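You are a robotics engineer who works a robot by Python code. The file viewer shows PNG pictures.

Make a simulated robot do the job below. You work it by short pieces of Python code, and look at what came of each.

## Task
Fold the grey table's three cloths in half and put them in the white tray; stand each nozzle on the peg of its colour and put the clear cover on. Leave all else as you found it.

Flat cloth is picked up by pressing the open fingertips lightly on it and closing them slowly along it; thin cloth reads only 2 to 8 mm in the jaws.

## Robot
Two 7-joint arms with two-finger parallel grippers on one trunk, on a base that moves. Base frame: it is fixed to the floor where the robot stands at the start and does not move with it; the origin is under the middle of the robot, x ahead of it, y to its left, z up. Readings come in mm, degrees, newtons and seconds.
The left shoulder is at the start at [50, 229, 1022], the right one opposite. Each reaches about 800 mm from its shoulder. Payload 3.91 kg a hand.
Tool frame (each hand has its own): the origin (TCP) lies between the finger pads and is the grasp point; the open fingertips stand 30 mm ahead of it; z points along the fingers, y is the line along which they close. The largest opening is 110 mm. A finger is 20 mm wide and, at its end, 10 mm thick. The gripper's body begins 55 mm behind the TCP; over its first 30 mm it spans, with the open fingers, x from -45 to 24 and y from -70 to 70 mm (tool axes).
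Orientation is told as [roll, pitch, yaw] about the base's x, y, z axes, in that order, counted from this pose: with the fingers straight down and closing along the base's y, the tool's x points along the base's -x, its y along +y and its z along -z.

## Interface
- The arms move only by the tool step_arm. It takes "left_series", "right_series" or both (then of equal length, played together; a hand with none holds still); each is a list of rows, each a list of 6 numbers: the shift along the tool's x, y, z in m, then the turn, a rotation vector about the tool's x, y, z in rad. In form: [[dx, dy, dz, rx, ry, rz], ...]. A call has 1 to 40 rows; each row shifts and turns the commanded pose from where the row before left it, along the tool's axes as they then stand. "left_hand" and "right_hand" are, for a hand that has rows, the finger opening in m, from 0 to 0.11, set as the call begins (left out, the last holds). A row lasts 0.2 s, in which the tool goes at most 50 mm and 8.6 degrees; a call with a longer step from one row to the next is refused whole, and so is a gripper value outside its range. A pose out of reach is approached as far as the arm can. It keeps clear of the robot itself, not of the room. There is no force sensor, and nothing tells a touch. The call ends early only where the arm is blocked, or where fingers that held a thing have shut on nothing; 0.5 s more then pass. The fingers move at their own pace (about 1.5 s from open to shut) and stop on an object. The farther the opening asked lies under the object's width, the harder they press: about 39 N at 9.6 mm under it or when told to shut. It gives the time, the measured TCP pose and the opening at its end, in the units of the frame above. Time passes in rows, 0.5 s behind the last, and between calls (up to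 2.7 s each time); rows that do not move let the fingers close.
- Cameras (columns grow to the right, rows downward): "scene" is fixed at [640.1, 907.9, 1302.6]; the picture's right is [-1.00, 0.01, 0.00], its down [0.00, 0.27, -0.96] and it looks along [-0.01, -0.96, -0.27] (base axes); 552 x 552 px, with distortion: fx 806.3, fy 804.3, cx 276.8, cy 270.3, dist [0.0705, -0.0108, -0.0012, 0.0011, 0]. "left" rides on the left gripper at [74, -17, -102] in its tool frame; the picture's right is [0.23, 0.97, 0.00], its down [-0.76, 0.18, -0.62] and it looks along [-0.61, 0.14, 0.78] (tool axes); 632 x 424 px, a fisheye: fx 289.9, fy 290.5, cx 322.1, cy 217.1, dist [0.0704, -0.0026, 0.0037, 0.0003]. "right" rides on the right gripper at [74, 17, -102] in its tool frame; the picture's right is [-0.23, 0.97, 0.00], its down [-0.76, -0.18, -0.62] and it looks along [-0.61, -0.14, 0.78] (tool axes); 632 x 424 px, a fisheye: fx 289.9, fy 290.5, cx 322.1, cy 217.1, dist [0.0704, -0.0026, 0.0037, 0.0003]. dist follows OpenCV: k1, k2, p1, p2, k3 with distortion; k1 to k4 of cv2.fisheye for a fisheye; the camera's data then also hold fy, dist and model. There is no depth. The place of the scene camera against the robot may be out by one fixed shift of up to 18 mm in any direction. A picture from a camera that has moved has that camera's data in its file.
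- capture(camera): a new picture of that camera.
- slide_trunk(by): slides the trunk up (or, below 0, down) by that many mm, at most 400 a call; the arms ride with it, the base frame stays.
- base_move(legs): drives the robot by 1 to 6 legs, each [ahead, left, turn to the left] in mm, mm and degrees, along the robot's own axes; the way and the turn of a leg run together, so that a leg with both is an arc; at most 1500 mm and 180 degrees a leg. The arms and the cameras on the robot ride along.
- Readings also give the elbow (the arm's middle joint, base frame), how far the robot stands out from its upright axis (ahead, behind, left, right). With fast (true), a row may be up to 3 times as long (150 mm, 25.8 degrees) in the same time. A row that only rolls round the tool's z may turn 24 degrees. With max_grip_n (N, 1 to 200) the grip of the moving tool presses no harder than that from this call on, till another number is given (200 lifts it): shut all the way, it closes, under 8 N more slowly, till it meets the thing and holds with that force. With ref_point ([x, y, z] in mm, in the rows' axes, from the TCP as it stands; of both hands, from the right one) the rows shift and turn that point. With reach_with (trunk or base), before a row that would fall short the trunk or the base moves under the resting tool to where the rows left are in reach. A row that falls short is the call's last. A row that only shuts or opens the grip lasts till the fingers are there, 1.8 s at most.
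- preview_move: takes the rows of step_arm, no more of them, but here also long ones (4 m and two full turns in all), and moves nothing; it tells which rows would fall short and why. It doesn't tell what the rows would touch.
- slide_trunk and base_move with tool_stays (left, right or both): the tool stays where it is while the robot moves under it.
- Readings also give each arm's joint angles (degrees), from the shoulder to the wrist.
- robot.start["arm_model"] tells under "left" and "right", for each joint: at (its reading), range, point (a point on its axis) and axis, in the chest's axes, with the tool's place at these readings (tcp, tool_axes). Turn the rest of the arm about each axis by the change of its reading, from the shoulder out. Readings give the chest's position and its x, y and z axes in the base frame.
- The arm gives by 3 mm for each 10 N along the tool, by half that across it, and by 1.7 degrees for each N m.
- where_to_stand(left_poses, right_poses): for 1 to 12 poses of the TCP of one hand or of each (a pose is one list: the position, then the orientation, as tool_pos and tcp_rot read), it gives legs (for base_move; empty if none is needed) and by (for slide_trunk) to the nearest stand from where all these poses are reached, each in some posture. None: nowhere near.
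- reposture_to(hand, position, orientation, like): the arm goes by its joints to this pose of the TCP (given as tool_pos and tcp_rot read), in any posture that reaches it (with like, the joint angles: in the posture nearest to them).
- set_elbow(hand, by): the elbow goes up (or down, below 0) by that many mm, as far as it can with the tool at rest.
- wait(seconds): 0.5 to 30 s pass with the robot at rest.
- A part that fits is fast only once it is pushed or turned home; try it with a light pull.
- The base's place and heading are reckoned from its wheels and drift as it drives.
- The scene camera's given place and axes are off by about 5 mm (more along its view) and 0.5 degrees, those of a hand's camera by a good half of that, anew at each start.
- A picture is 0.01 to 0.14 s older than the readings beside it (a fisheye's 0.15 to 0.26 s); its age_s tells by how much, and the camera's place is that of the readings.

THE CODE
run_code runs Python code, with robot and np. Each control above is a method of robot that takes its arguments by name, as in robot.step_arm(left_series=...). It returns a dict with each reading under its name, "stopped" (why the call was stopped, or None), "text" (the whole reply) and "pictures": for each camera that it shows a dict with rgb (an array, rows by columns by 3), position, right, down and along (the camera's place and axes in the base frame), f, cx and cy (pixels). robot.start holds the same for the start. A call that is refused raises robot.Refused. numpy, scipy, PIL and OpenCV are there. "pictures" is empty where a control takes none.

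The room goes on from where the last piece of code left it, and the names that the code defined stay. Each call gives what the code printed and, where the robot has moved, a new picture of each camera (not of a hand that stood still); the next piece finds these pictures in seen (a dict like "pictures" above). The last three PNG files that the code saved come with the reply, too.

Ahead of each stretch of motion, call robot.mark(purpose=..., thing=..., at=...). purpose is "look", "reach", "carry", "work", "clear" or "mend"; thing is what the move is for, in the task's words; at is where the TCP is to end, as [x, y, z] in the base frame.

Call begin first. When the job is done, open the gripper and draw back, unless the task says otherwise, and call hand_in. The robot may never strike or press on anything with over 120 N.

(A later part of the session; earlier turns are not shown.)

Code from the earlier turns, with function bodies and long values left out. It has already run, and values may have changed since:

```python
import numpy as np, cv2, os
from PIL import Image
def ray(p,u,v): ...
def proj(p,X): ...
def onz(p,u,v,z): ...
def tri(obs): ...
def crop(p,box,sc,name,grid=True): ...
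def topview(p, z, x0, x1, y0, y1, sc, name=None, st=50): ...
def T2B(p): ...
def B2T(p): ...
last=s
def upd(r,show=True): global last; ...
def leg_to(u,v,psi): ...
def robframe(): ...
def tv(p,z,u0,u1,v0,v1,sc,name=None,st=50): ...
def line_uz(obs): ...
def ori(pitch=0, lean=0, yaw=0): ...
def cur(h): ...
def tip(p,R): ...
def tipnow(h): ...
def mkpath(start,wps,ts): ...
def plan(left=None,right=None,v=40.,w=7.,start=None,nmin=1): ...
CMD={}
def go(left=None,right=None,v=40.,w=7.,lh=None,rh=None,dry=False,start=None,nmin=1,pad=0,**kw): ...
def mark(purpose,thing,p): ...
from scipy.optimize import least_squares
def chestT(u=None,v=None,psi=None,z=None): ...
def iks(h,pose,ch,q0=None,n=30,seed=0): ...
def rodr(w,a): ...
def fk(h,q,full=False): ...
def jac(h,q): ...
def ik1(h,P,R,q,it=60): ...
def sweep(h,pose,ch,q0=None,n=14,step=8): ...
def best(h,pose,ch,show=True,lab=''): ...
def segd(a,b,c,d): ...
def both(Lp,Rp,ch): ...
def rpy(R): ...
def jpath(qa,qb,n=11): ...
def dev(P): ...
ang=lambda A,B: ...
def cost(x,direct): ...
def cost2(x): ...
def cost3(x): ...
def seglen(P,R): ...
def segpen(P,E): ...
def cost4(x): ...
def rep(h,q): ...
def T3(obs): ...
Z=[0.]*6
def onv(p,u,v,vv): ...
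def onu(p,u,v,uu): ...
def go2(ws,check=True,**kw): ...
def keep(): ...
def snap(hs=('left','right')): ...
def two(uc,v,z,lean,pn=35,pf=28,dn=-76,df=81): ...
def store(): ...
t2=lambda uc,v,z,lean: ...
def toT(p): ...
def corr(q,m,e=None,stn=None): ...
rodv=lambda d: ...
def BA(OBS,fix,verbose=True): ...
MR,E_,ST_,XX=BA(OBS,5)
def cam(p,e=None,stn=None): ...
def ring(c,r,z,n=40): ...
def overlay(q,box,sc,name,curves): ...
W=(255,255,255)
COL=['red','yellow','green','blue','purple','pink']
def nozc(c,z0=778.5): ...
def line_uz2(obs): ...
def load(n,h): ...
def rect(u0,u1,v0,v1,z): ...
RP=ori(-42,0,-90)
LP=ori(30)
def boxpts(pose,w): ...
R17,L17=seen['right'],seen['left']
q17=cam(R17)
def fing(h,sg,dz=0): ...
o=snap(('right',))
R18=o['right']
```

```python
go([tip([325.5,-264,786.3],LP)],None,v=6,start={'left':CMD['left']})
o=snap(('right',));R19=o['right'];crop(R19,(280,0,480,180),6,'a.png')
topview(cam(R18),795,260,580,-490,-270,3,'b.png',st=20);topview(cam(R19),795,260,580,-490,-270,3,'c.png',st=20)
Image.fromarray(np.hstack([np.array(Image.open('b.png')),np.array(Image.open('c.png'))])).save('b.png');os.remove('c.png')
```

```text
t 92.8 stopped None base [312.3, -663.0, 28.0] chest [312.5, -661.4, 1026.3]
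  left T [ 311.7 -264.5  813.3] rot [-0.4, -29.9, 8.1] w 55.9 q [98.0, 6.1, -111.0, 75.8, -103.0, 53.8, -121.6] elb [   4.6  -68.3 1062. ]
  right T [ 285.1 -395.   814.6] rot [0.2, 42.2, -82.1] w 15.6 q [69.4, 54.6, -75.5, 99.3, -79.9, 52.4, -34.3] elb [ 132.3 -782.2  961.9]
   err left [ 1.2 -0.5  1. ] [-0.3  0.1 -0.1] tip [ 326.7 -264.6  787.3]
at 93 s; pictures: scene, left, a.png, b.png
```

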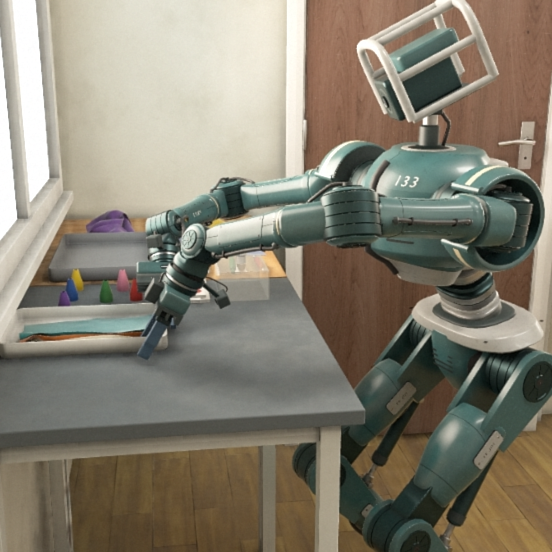

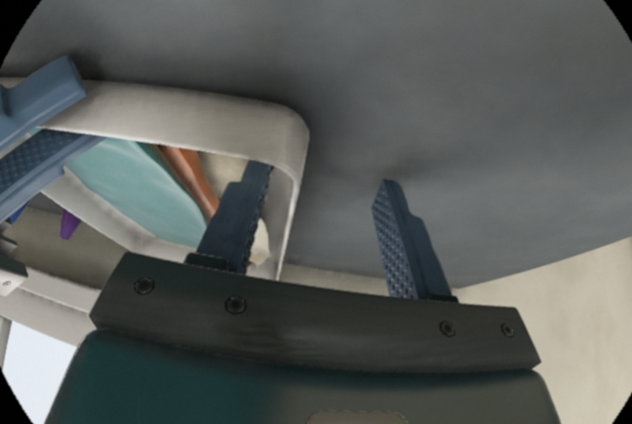

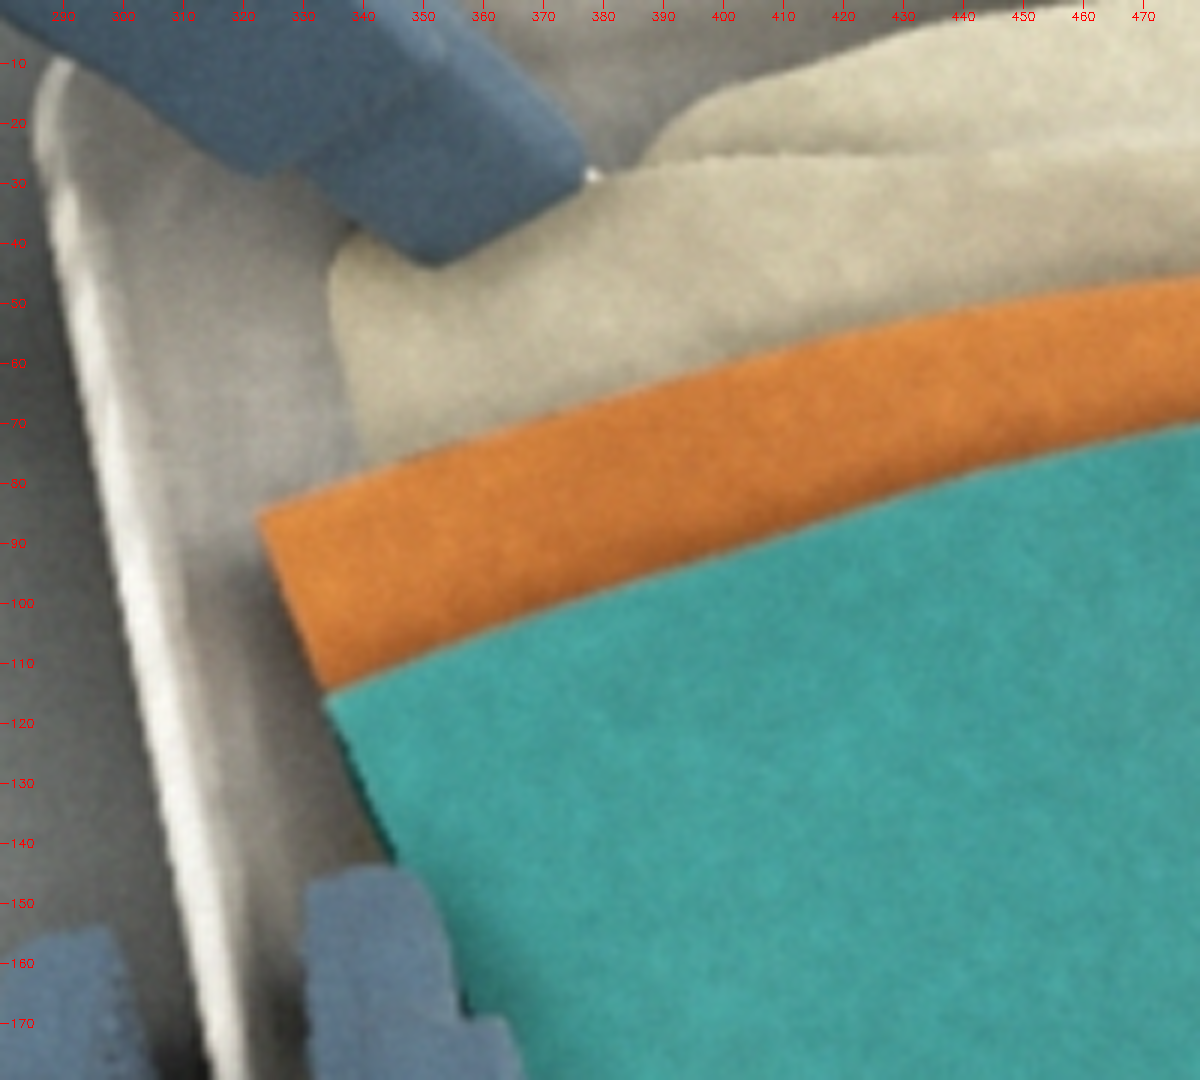

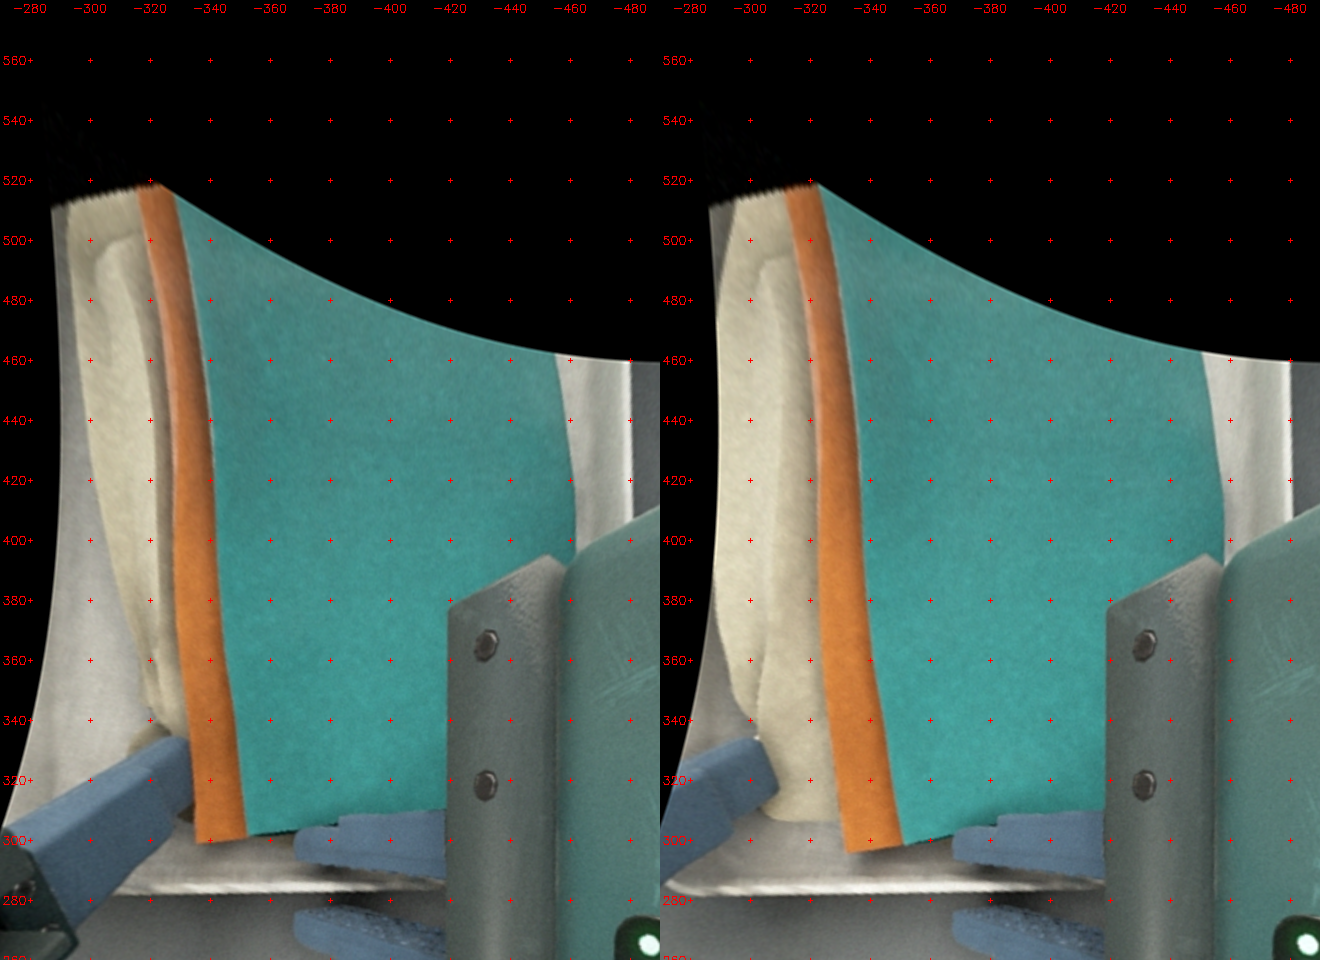

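```python
Lw=[tip([325,-264,825],LP),tip([200,-250,905],ori(18,0,-20))]
Rw=[tip([284.5,-384,822],RP),tip([315,-430,880],ori(-22,0,-70))]
rows,ps=plan(Lw,Rw,25,7,dict(CMD));t=robot.preview_move(**rows)['text'];print(t)
print([round(np.linalg.norm(boxpts(a,56)[:,None]-boxpts(b,16)[None],axis=2).min()) for a,b in zip(ps['left'],ps['right'])])
if 'every row' in t:
    mark('clear','cream cloth',Rw[-1][0]);go(Lw,Rw,v=25,start=dict(CMD))
```

```text
every row is in reach
[54, 55, 59, 65, 71, 76, 84, 97, 113, 126, 133]
t 95.4 stopped None base [312.3, -663.0, 28.0] chest [312.8, -661.4, 1022.1]
  left T [ 192.6 -246.3  933.2] rot [-0.2, -17.9, -12.1] w 55.7 q [112.2, 22.7, -100.5, 98.1, -79.9, 70.7, -145.4] elb [ -58.4    1.1 1128.9]
  right T [ 319.3 -441.   907.8] rot [-0.1, 22.0, -62.0] w 15.6 q [88.9, 46.6, -77.0, 82.7, -74.6, 88.8, -52.5] elb [ 161.4 -739.8 1022.1]
   err left [ 1.3  0.5 -0.3] [-0.1  0.2 -0.2] tip [ 201.2 -249.6  904.7]
   err right [ 0.5 -0.5 -0. ] [-0.   0.1  0. ] tip [ 315.4 -430.5  880. ]
at 95 s; pictures: scene, right, left
```

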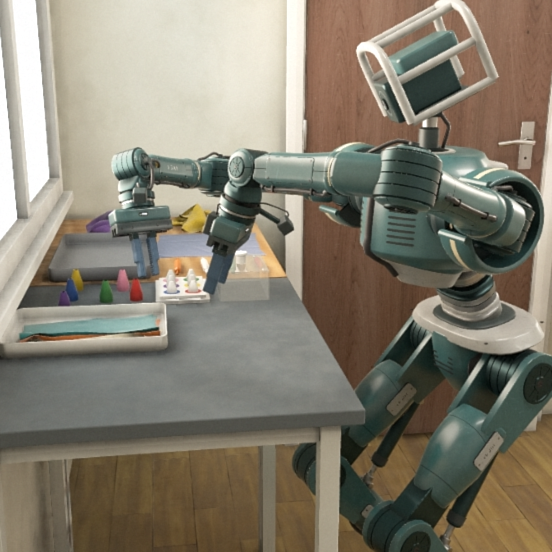

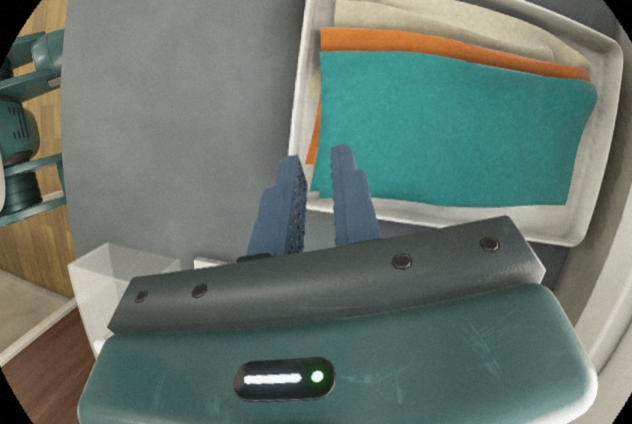

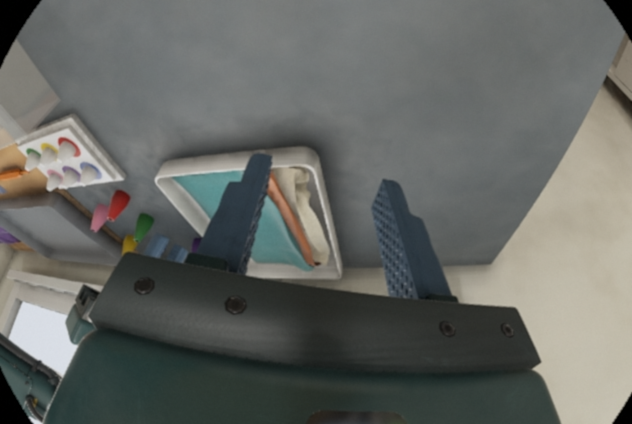

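```python
store();R20=seen['right'];q20=cam(R20)
topview(q20,787,270,580,-490,-270,3.5,'a.png',st=20);crop(R20,(280,0,380,210),6,'b.png');crop(seen['left'],(220,140,360,290),7,'c.png')
```

```text
at 95 s; pictures: a.png, b.png, c.png
```

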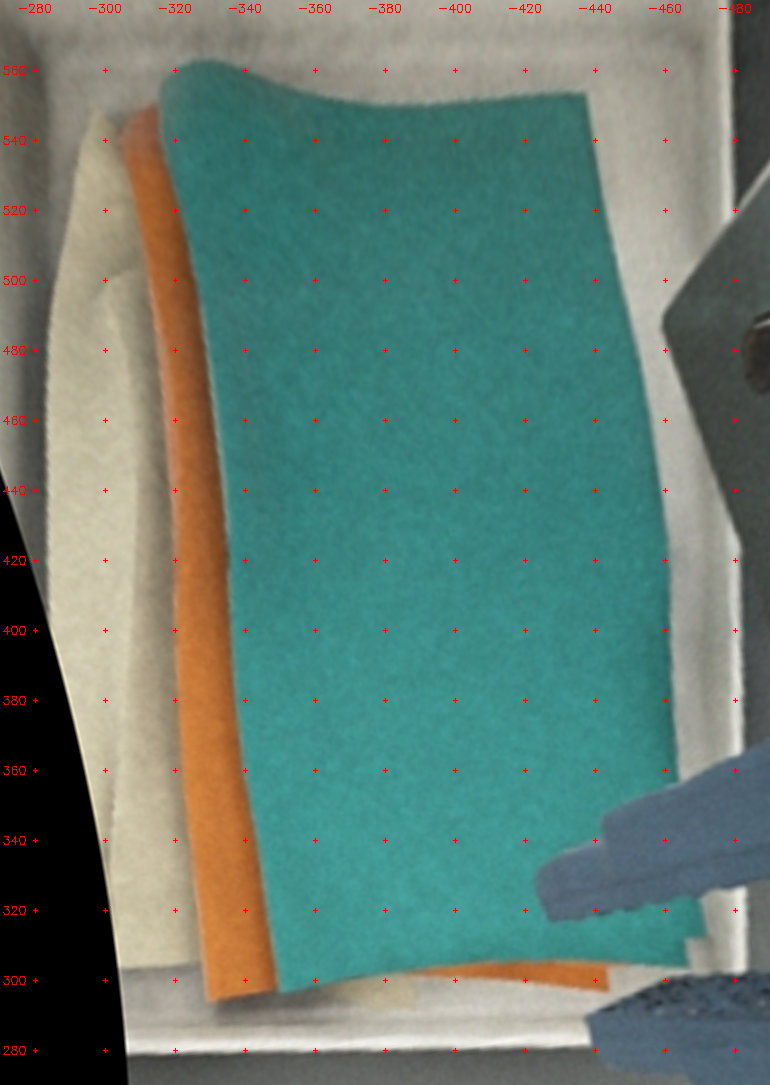

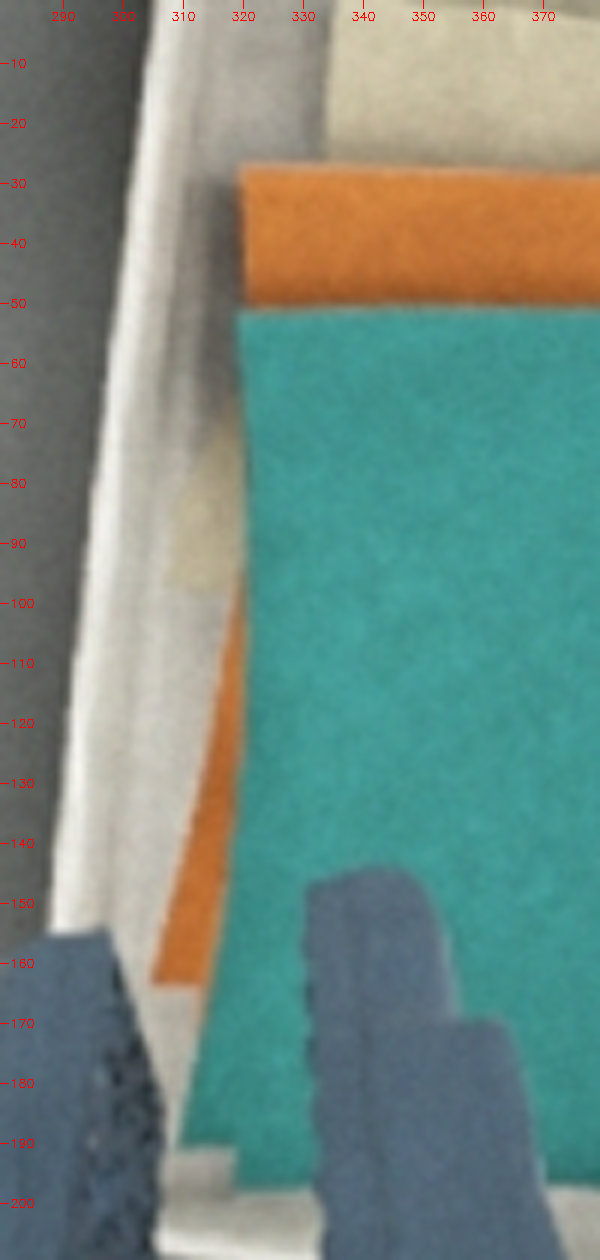

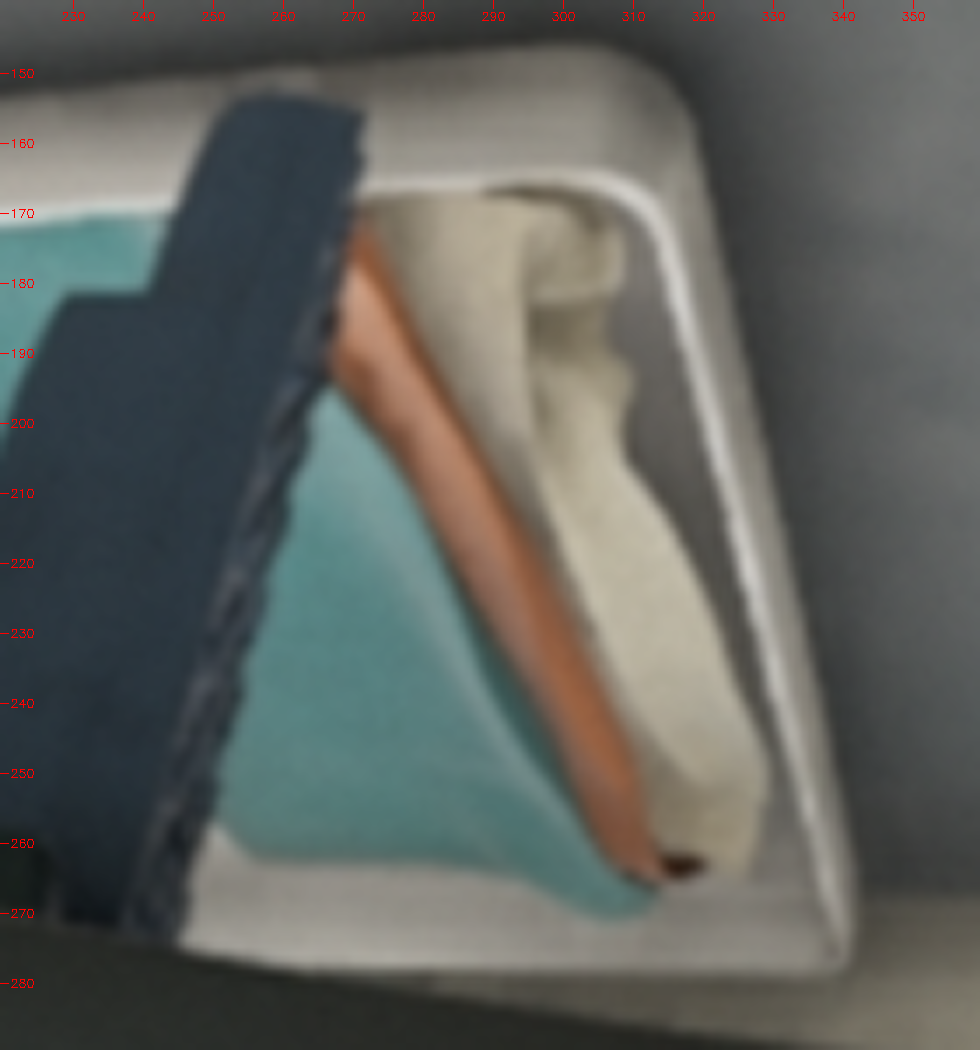

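```python
NZ={k:XX['n'+k][:2]+[0.2,0.6] for k in COL};PG={k:XX['p'+k][:2]+[-0.3,0.5] for k in COL}
RG=ori(14);ZG=784.
def reach(k,via=()):
    n=NZ[k];W_=list(via)+[tip([n[0]-3,n[1],838],RG),tip([*n,ZG+12],RG),tip([*n,ZG],RG)]
    rows,_=plan(None,W_,34,8,dict(CMD));t=robot.preview_move(**rows)['text']
    if 'every row' not in t: print(t);return None
    mark('reach',k+' nozzle',W_[-1][0]);return go(None,W_,v=34,w=8,start=dict(CMD),rh=44)
reach('purple',[tip([440,-500,872],ori(6,0,-18))]);
```

```text
t 98.7 stopped None base [312.3, -663.0, 28.0] chest [312.8, -661.4, 1022.1]
  left T [ 192.8 -246.2  933.1] rot [-0.2, -17.9, -12.1] w 55.7 q [112.1, 22.7, -100.5, 98.0, -79.9, 70.7, -145.4] elb [ -58.4    1.1 1128.9]
  right T [ 487.1 -524.7  813. ] rot [-0.1, -14.1, 8.0] w 43.7 q [86.6, 34.4, -87.9, 48.4, -100.4, 76.7, -144.9] elb [ 180.8 -675.6 1007.1]
   err right [ 0.5 -0.3 -0.1] [-0.1 -0.1 -0. ] tip [ 494.4 -524.8  783.9]
at 99 s; pictures: scene, right
```

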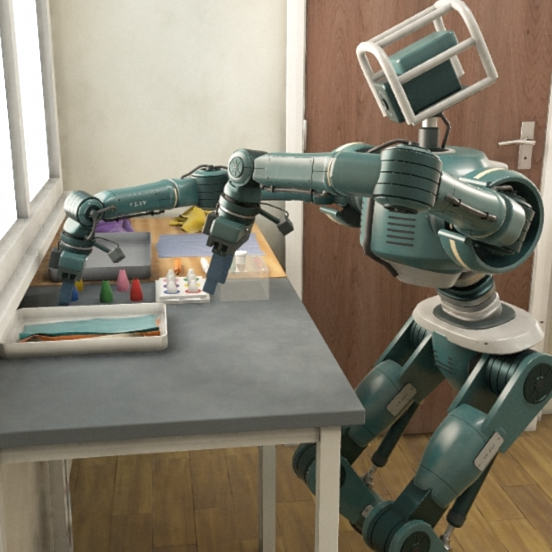

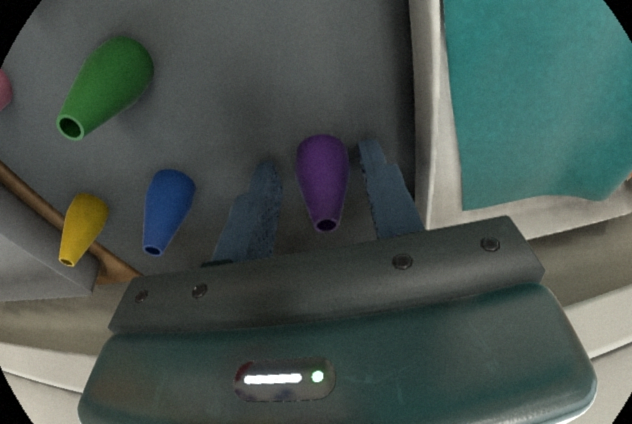

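```python
def nozc(c,z0=778.6): return [(ring(c,14,z0),W),(ring(c,14,z0+11),W),(ring(c,5.5,z0+44),W)]
def bright(p,g=1.0):
    q=dict(p);q['rgb']=(255*(p['rgb']/255.)**g).astype(np.uint8);return q
store();Ra=seen['right'];overlay(bright(cam(Ra),.7),(250,110,400,250),6,'a.png',nozc(NZ['purple']))
r=upd(robot.step_arm(right_series=[Z],right_hand=0,max_grip_n=12))
Rb=snap(('right',))['right'];overlay(bright(cam(Rb),.7),(250,110,400,250),6,'b.png',nozc(NZ['purple']))
```

```text
t 100.2 stopped None base [312.3, -663.0, 28.0] chest [312.8, -661.4, 1022.1]
  left T [ 192.9 -246.3  933.1] rot [-0.2, -17.9, -12.1] w 55.7 q [112.1, 22.7, -100.5, 98.0, -79.9, 70.7, -145.4] elb [ -58.4    1.1 1128.9]
  right T [ 487.3 -524.8  812.9] rot [-0.1, -14.2, 8.0] w 27.6 q [86.6, 34.4, -87.9, 48.4, -100.4, 76.6, -145.0] elb [ 180.8 -675.6 1007.1]
at 100 s; pictures: scene, right, a.png, b.png
```

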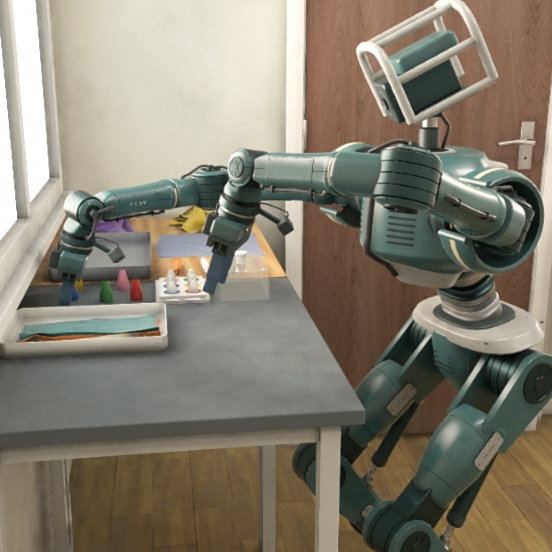

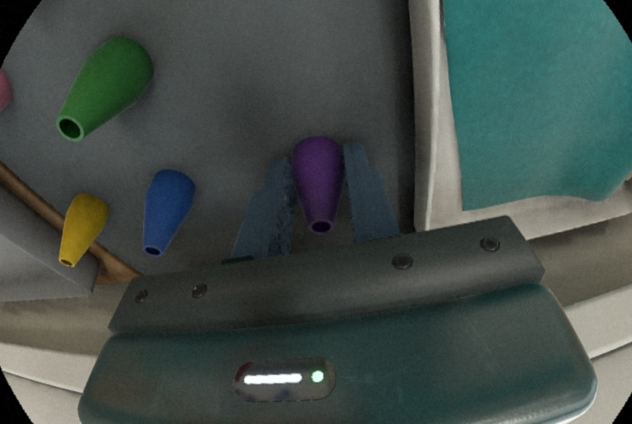

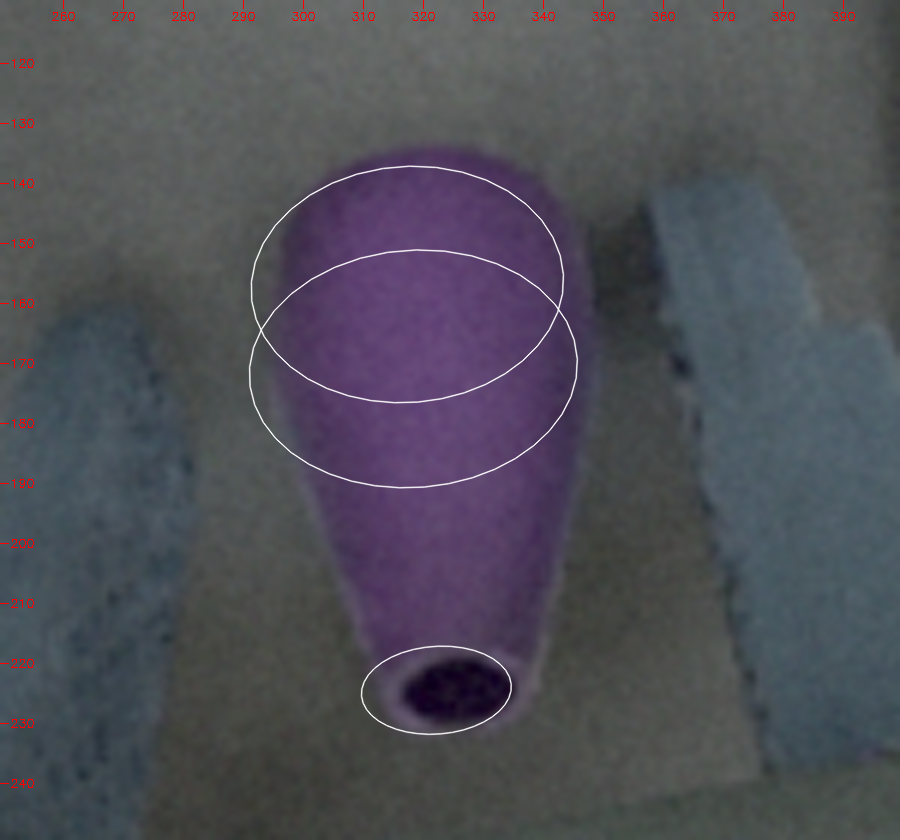

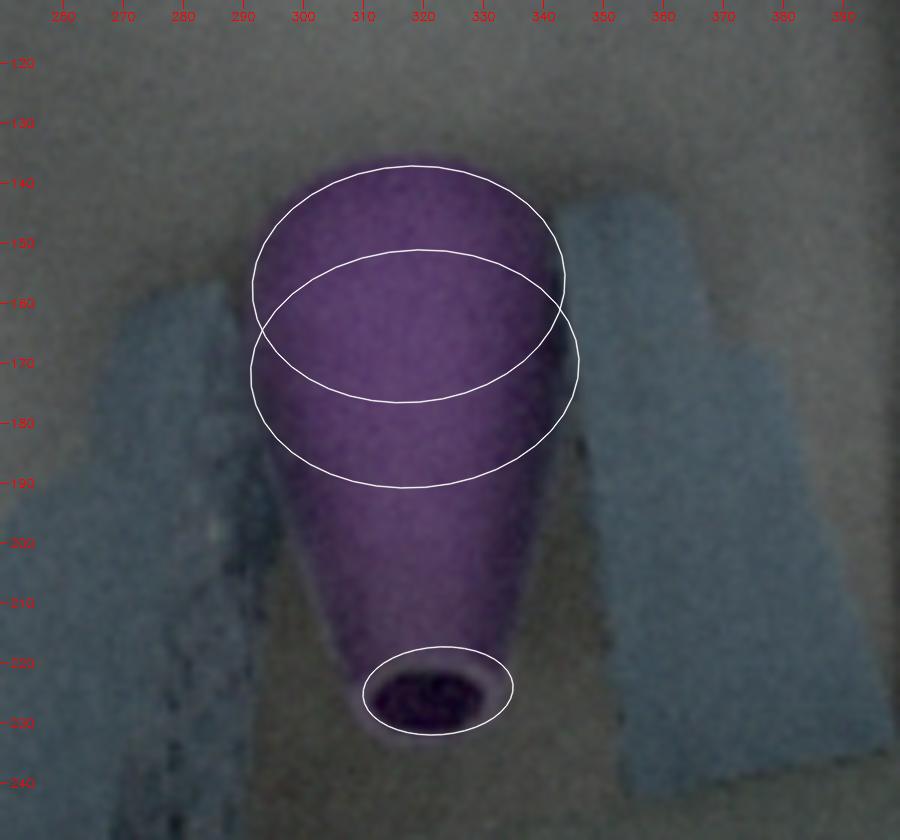

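```python
RPL=ori(14,0,-45);ZP=ZG+14.3
def carry(k):
    n=NZ[k];p=PG[k];d=p-n;L_=np.linalg.norm(d);f=min(.25,25/L_)
    W_=[tip([*(n+d*0.03),815],RG),tip([*(n+d*f),848],ori(14,0,-8)),tip([*(p-d*f*.8),852],ori(14,0,-40)),tip([*p,833],RPL)]
    rows,_=plan(None,W_,36,8,dict(CMD));t=robot.preview_move(**rows)['text']
    if 'every row' not in t: print(t);return None
    mark('carry',k+' nozzle',tip([*p,ZP],RPL)[0]);return go(None,W_,v=36,w=8,start=dict(CMD))
carry('purple');
```

```text
t 102.8 stopped None base [312.3, -663.0, 28.0] chest [313.0, -661.3, 1023.1]
  left T [ 192.9 -246.4  933.3] rot [-0.2, -17.9, -12.1] w 55.7 q [112.1, 22.7, -100.6, 98.0, -80.0, 70.6, -145.3] elb [ -58.3    0.9 1130. ]
  right T [ 271.7 -631.2  862.3] rot [0.2, -14.1, -37.2] w 27.6 q [92.5, 72.8, -88.4, 114.5, -101.3, 97.1, -74.4] elb [  79.1 -853.4 1028.9]
   err right [ 0.3 -0.3  0.2] [ 0.1 -0.2 -0.2] tip [ 276.9 -636.3  833.2]
at 103 s; pictures: scene, right
```

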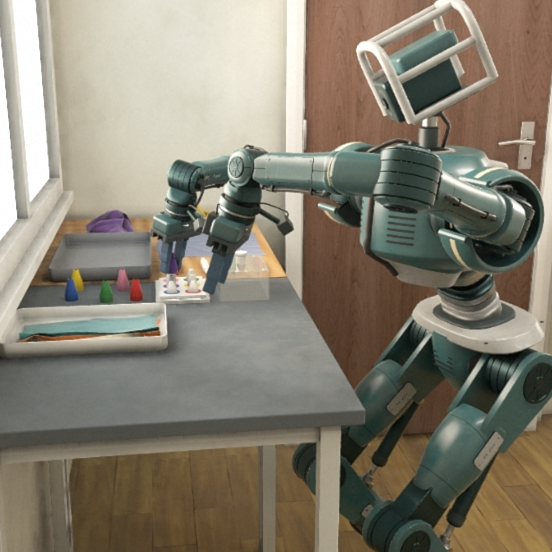

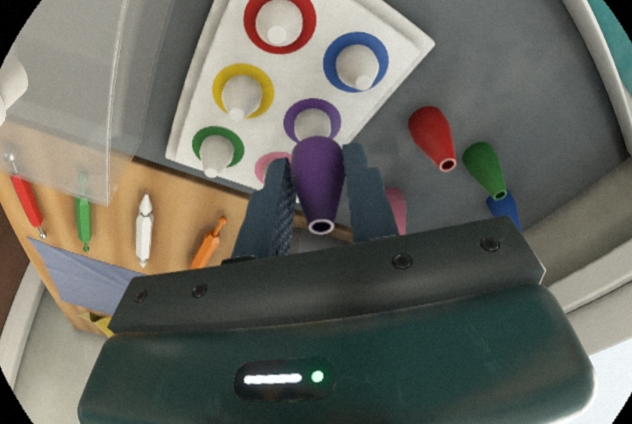

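```python
from scipy.ndimage import map_coordinates
def fitboard(q,zb=793.3,r0=17.7,show=True):
    hsv=cv2.cvtColor(q['rgb'],cv2.COLOR_RGB2HSV).astype(float);rgb=q['rgb'].astype(float);mn=rgb.min(2)
    obs=[];rs=np.arange(13.5,22.01,.25)
    for k in COL:
        c=XX['p'+k][:2]
        for a in np.linspace(0,2*np.pi,60,endpoint=False):
            P=np.stack([c[0]+rs*np.cos(a),c[1]+rs*np.sin(a),np.full(len(rs),zb)],-1);uv=proj(q,P)
            if uv.min()<2 or uv[:,0].max()>629 or uv[:,1].max()>421: continue
            m=map_coordinates(mn,uv.T[::-1],order=1);sa=map_coordinates(hsv[...,1],uv.T[::-1],order=1)
            lo=m[:14].min();hi=m[-3:].mean()
            if hi<130 or sa[-3:].max()>40 or hi-lo<35 or sa[:14].max()<60: continue
            t=(lo+hi)/2;i=np.where(m<t)[0].max()
            if i>=len(rs)-3 or sa[max(i-5,0)]<55: continue
            f=(t-m[i])/(m[i+1]-m[i]);obs.append((c,uv[i]*(1-f)+uv[i+1]*f))
    C=np.array([o[0] for o in obs]);rr=[ray(q,*o[1]) for o in obs];o=rr[0][0];D=np.array([x[1] for x in rr])
    def f(x):
        P=o+D*((zb+x[2]-o[2])/D[:,2])[:,None];return np.r_[np.linalg.norm(P[:,:2]-C-x[:2],axis=1)-r0-x[3],x[2]*.3,x[3]]
    so=least_squares(f,np.zeros(4),loss='cauchy',f_scale=.4)
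    if show: print('board offset',so.x.round(2).tolist(),'n',len(obs),'med res',np.median(np.abs(so.fun)).round(2))
    return so.x
def inhand(q,k):
    # tip hole of the held nozzle -> its axis relative to the fingertip centre
    g=cv2.GaussianBlur(q['rgb'].astype(np.float32).max(2),(0,0),1)[205:245,300:342]
    y,x=np.unravel_index(g.argmin(),g.shape);m=(g<g.min()+(np.median(g)-g.min())*.45).astype(np.uint8);n,lab=cv2.connectedComponents(m);ys,xs=np.where(lab==lab[y,x])
    uv=(xs.mean()+300,ys.mean()+205);T=tipnow('right');X=onz(q,*uv,T[2]+822.6-ZG);print('hole px',np.round(uv,1),len(xs),'axis-tip',X[:2]-T[:2]);return X[:2]-T[:2]
def hover_check(k):
    p=snap(('right',))['right'];q=cam(p);x=fitboard(q);d=inhand(q,k);T=tipnow('right')
    tgt=XX['p'+k][:2]+x[:2];print('peg',tgt,'tip now',T,'needed',tgt-T[:2]-d*.6)
    overlay(q,(180,0,440,250),4,'a.png',[(ring(XX['p'+j][:2]+x[:2],17.7,793.3+x[2]),(0,0,0)) for j in COL]+[(ring(XX['p'+j][:2]+x[:2],4.3,818+x[2]),(255,0,0)) for j in COL]+nozc(T[:2]+d*.6,T[2]-ZG+778.6))
    return tgt-T[:2]-d*.6,x
dd,bx=hover_check('purple')
```

```text
board offset [-1.01, -1.12, 0.24, 0.27] n 257 med res 0.26
hole px [321.  226.4] 89 axis-tip [-0.1 -1.2]
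peg [ 275.9 -637.7] tip now [ 276.9 -636.3  833.2] needed [-1.  -0.7]
at 103 s; pictures: a.png
```

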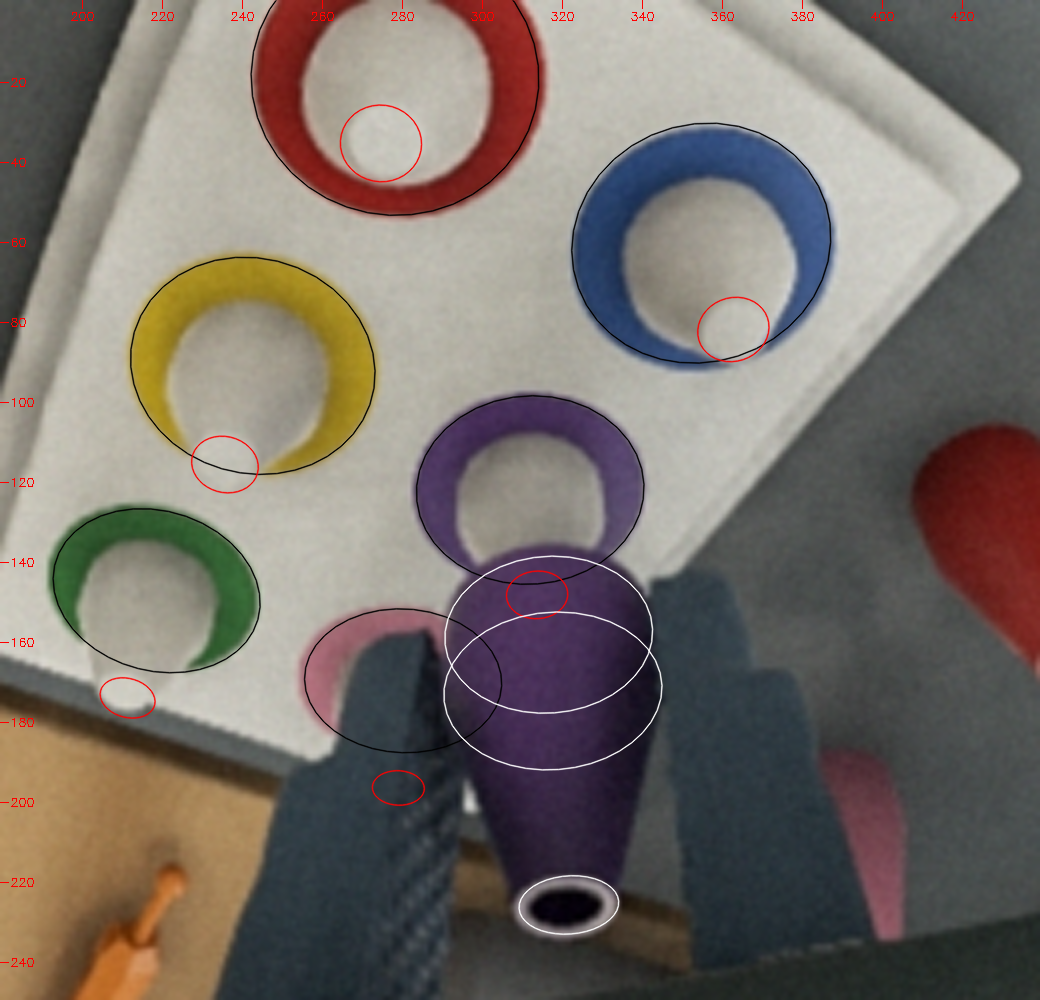

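```python
def lower(dd,z=799.):
    T=CMD['right'][0]+30*CMD['right'][1][:,2];p=T[:2]+dd
    return go(None,[tip([*p,820],RPL),tip([*p,z],RPL)],v=13,start=dict(CMD))
lower(np.array([-1.2,-.4]));
```

```text
t 104.0 stopped None base [312.3, -663.0, 28.0] chest [312.5, -661.2, 1023.2]
  left T [ 192.5 -246.3  933.6] rot [-0.2, -17.9, -12.1] w 55.7 q [112.1, 22.7, -100.6, 98.1, -80.0, 70.6, -145.3] elb [ -58.3    0.9 1130. ]
  right T [ 270.8 -630.7  831.2] rot [0.2, -14.2, -37.2] w 27.6 q [88.7, 73.0, -90.1, 114.8, -104.5, 93.0, -73.2] elb [  79.  -853.3 1021.1]
   err right [0.5 0.6 3.1] [-0.  -0.3 -0.2] tip [ 276.  -635.9  802.1]
at 104 s; pictures: scene, right
```

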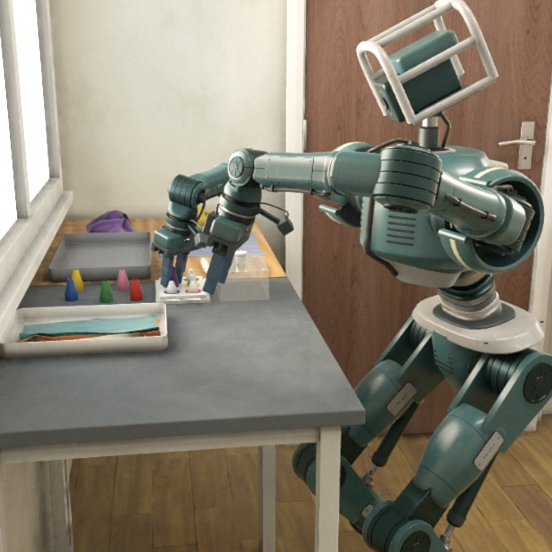

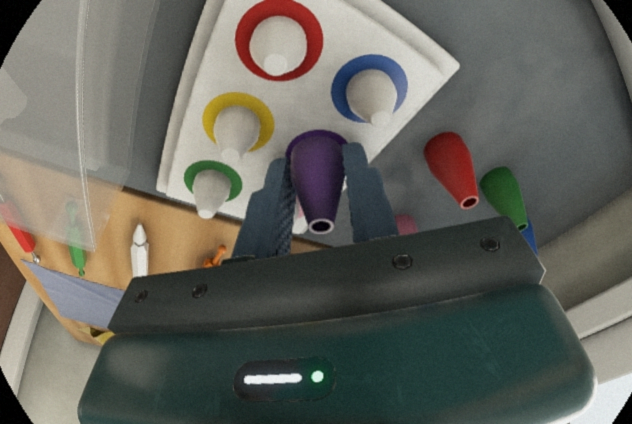

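```python
store();q=cam(seen['right']);x=fitboard(q);inhand(q,'purple');c_=XX['ppurple'][:2]+x[:2]
overlay(bright(q,.8),(260,100,380,245),7,'a.png',[(ring(c_,17.9,793.3+x[2]),(0,0,0)),(ring(c_,14,793.3+x[2]),W),(ring(c_,5.5,793.3+x[2]+45.5),(255,0,0))])
crop(seen['scene'],(130,240,230,310),12,'b.png')
```

```text
board offset [0.21, -0.6, 0.61, 0.22] n 196 med res 0.08
hole px [320.6 226. ] 108 axis-tip [-0.4 -1.3]
at 104 s; pictures: a.png, b.png
```

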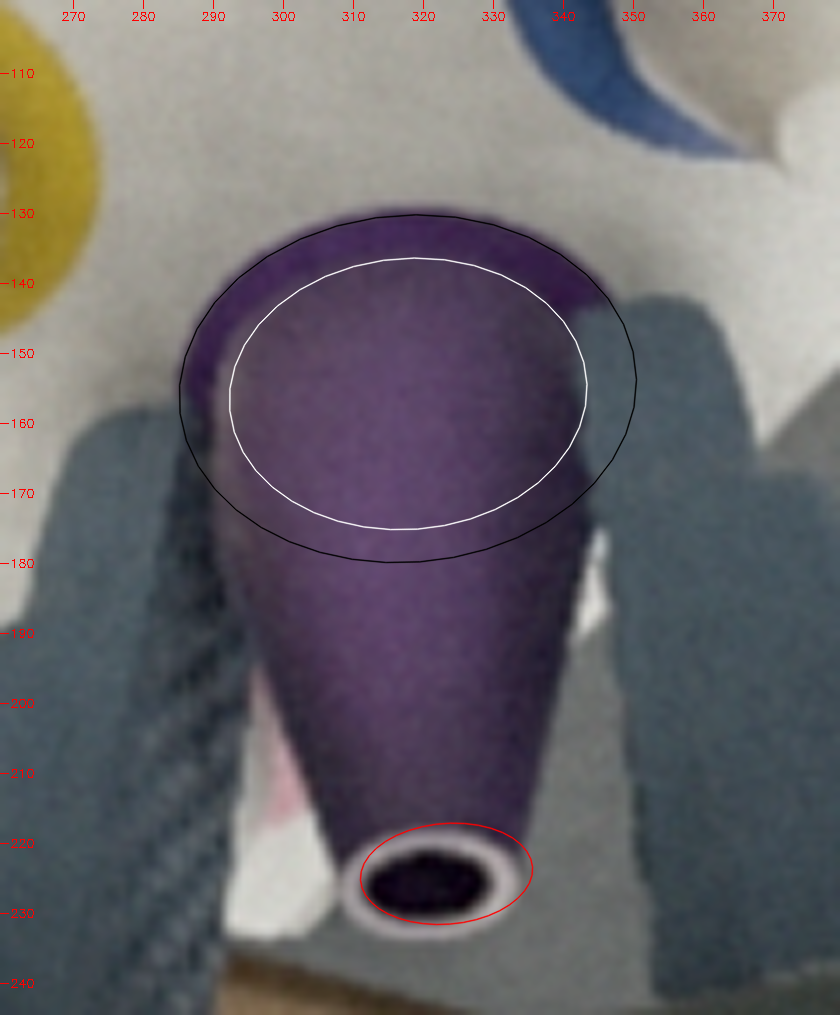

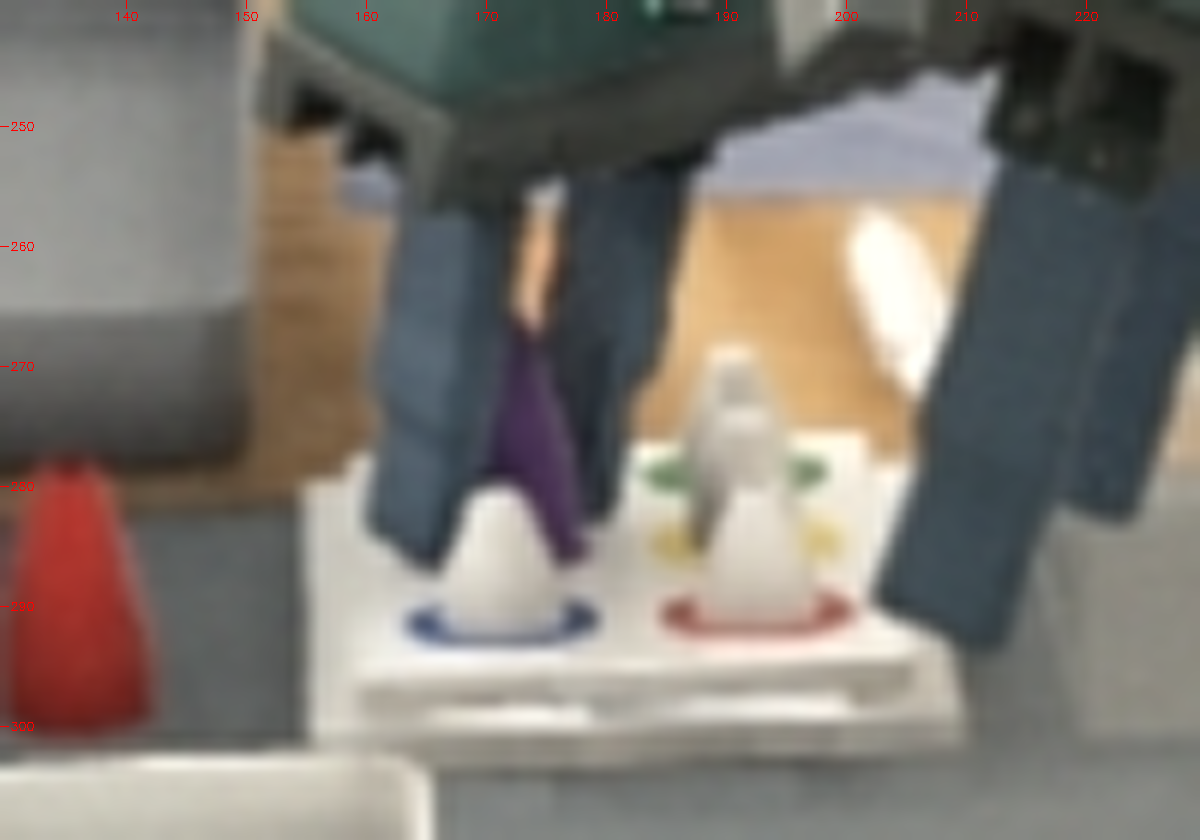

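```python
def reach(k,via=()):
    n=NZ[k];W_=list(via)+[tip([n[0]-3,n[1],838],RG),tip([*n,ZG+12],RG),tip([*n,ZG],RG)]
    rows,_=plan(None,W_,36,8,dict(CMD));t=robot.preview_move(**rows)['text']
    if 'every row' not in t: print(t);return None
    mark('reach',k+' nozzle',W_[-1][0]);return go(None,W_,v=36,w=8,start=dict(CMD))
def release(k):
    T=CMD['right'][0]+30*CMD['right'][1][:,2];mark('clear',k+' nozzle',tip([*T[:2],850],RPL)[0])
    upd(robot.step_arm(right_series=[Z],right_hand=.042),False);return T
def nxt(k,k2):
    T=release(k);n=NZ[k2];d=n-T[:2];L_=np.linalg.norm(d);f=min(.25,25/L_)
    return reach(k2,[tip([*T[:2],835],RPL),tip([*(T[:2]+d*f),858],ori(14,0,-38)),tip([*(n-d*f),856],ori(14,0,-4))])
for k in('blue','yellow'): NZ[k]=NZ[k]+[0,1.0]
nxt('purple','blue')
q=cam(snap(('right',))['right']);overlay(bright(q,.7),(250,110,400,250),6,'a.png',nozc(NZ['blue']))
```

```text
t 107.3 stopped None base [312.3, -663.0, 28.0] chest [312.7, -661.5, 1023.8]
  left T [ 193.  -246.5  933.3] rot [-0.2, -17.9, -12.1] w 55.7 q [112.0, 22.7, -100.6, 98.1, -80.1, 70.6, -145.3] elb [ -58.3    0.9 1130. ]
  right T [ 484.2 -615.5  812.7] rot [0.2, -13.9, 8.0] w 42.6 q [85.7, 46.0, -87.0, 53.5, -98.7, 75.7, -151.8] elb [ 163.2 -735.9 1007.9]
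   err right [ 1.1 -0.5 -0.4] [0.2 0.1 0. ] tip [ 491.4 -615.4  783.6]
at 107 s; pictures: scene, right, a.png
```

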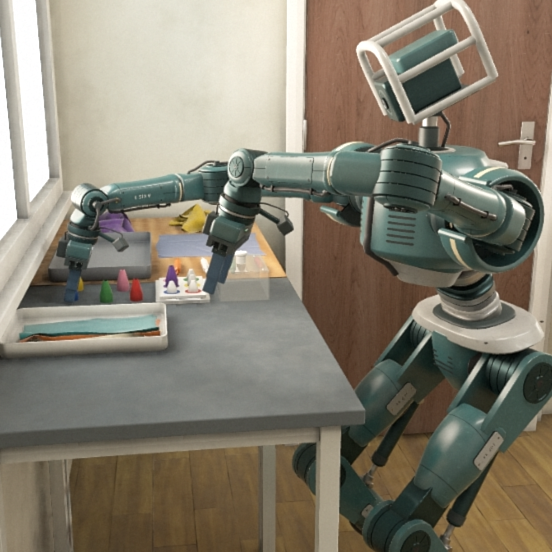

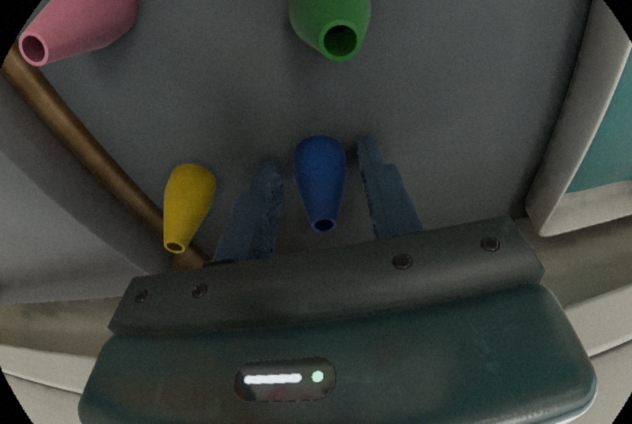

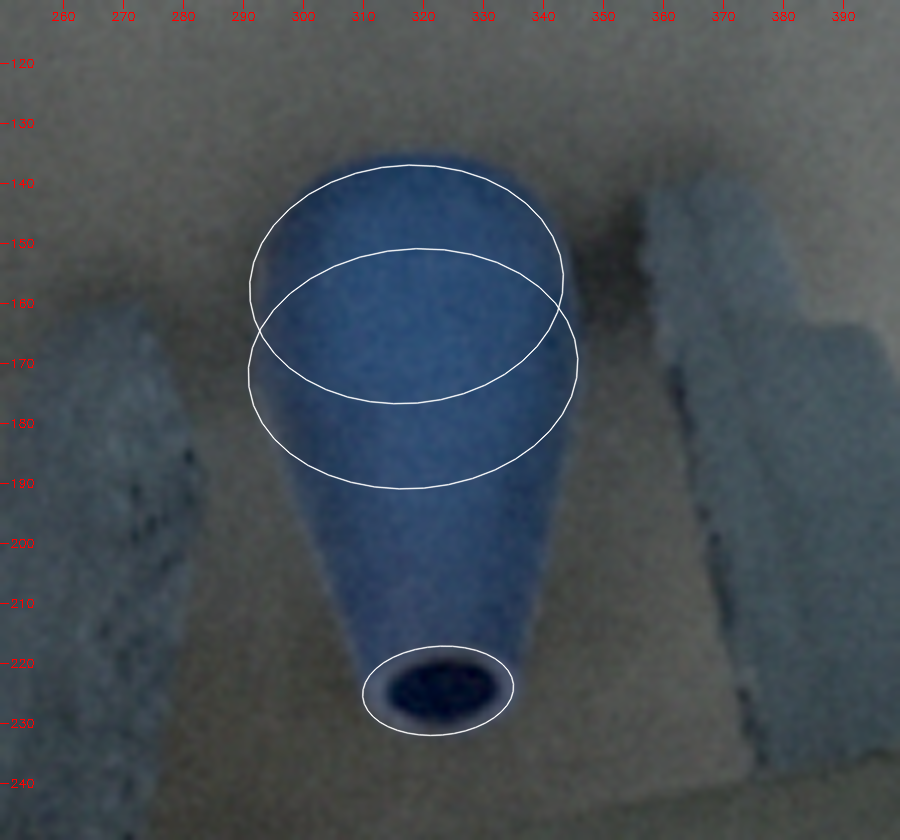

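```python
def carry(k):
    n=NZ[k];p=PG[k];d=p-n;L_=np.linalg.norm(d);f=min(.25,25/L_)
    W_=[tip([*(n+d*3/L_),818],RG),tip([*(n+d*f),853],ori(14,0,-8)),tip([*(p-d*14/L_),856],ori(14,0,-42)),tip([*p,834],RPL)]
    rows,_=plan(None,W_,36,8,dict(CMD));t=robot.preview_move(**rows)['text']
    if 'every row' not in t: print(t);return None
    mark('carry',k+' nozzle',tip([*p,801],RPL)[0]);return go(None,W_,v=36,w=8,start=dict(CMD))
def grip_carry(k):
    r=upd(robot.step_arm(right_series=[Z],right_hand=0,max_grip_n=12),False);print('width',r['right_gripper_width'])
    if 25<r['right_gripper_width']<30 and carry(k): return hover_check(k)
for k in COL: PG[k]=XX['p'+k][:2]+[-0.7,-0.2]
dd,bx=grip_carry('blue')
```

```text
width 27.6
t 111.2 stopped None base [312.3, -663.0, 28.0] chest [312.9, -661.5, 1022.4]
  left T [ 192.9 -246.4  933.2] rot [-0.2, -17.9, -12.1] w 55.7 q [112.1, 22.7, -100.5, 98.0, -79.9, 70.7, -145.4] elb [ -58.3    0.9 1130. ]
  right T [ 270.1 -584.6  863.2] rot [0.1, -13.8, -37.2] w 27.6 q [92.9, 65.2, -88.7, 113.5, -100.2, 98.4, -67.8] elb [ 108.3 -824.1 1030.1]
   err right [0.1 0.2 0.1] [ 0.2  0.1 -0.2] tip [ 275.2 -589.6  834.1]
board offset [-0.6, -0.35, 2.26, 0.17] n 222 med res 0.08
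hole px [321.4 228. ] 94 axis-tip [ 0.6 -2.3]
peg [ 275.2 -590. ] tip now [ 275.2 -589.6  834.1] needed [-0.3  0.9]
at 111 s; pictures: scene, right, a.png
```

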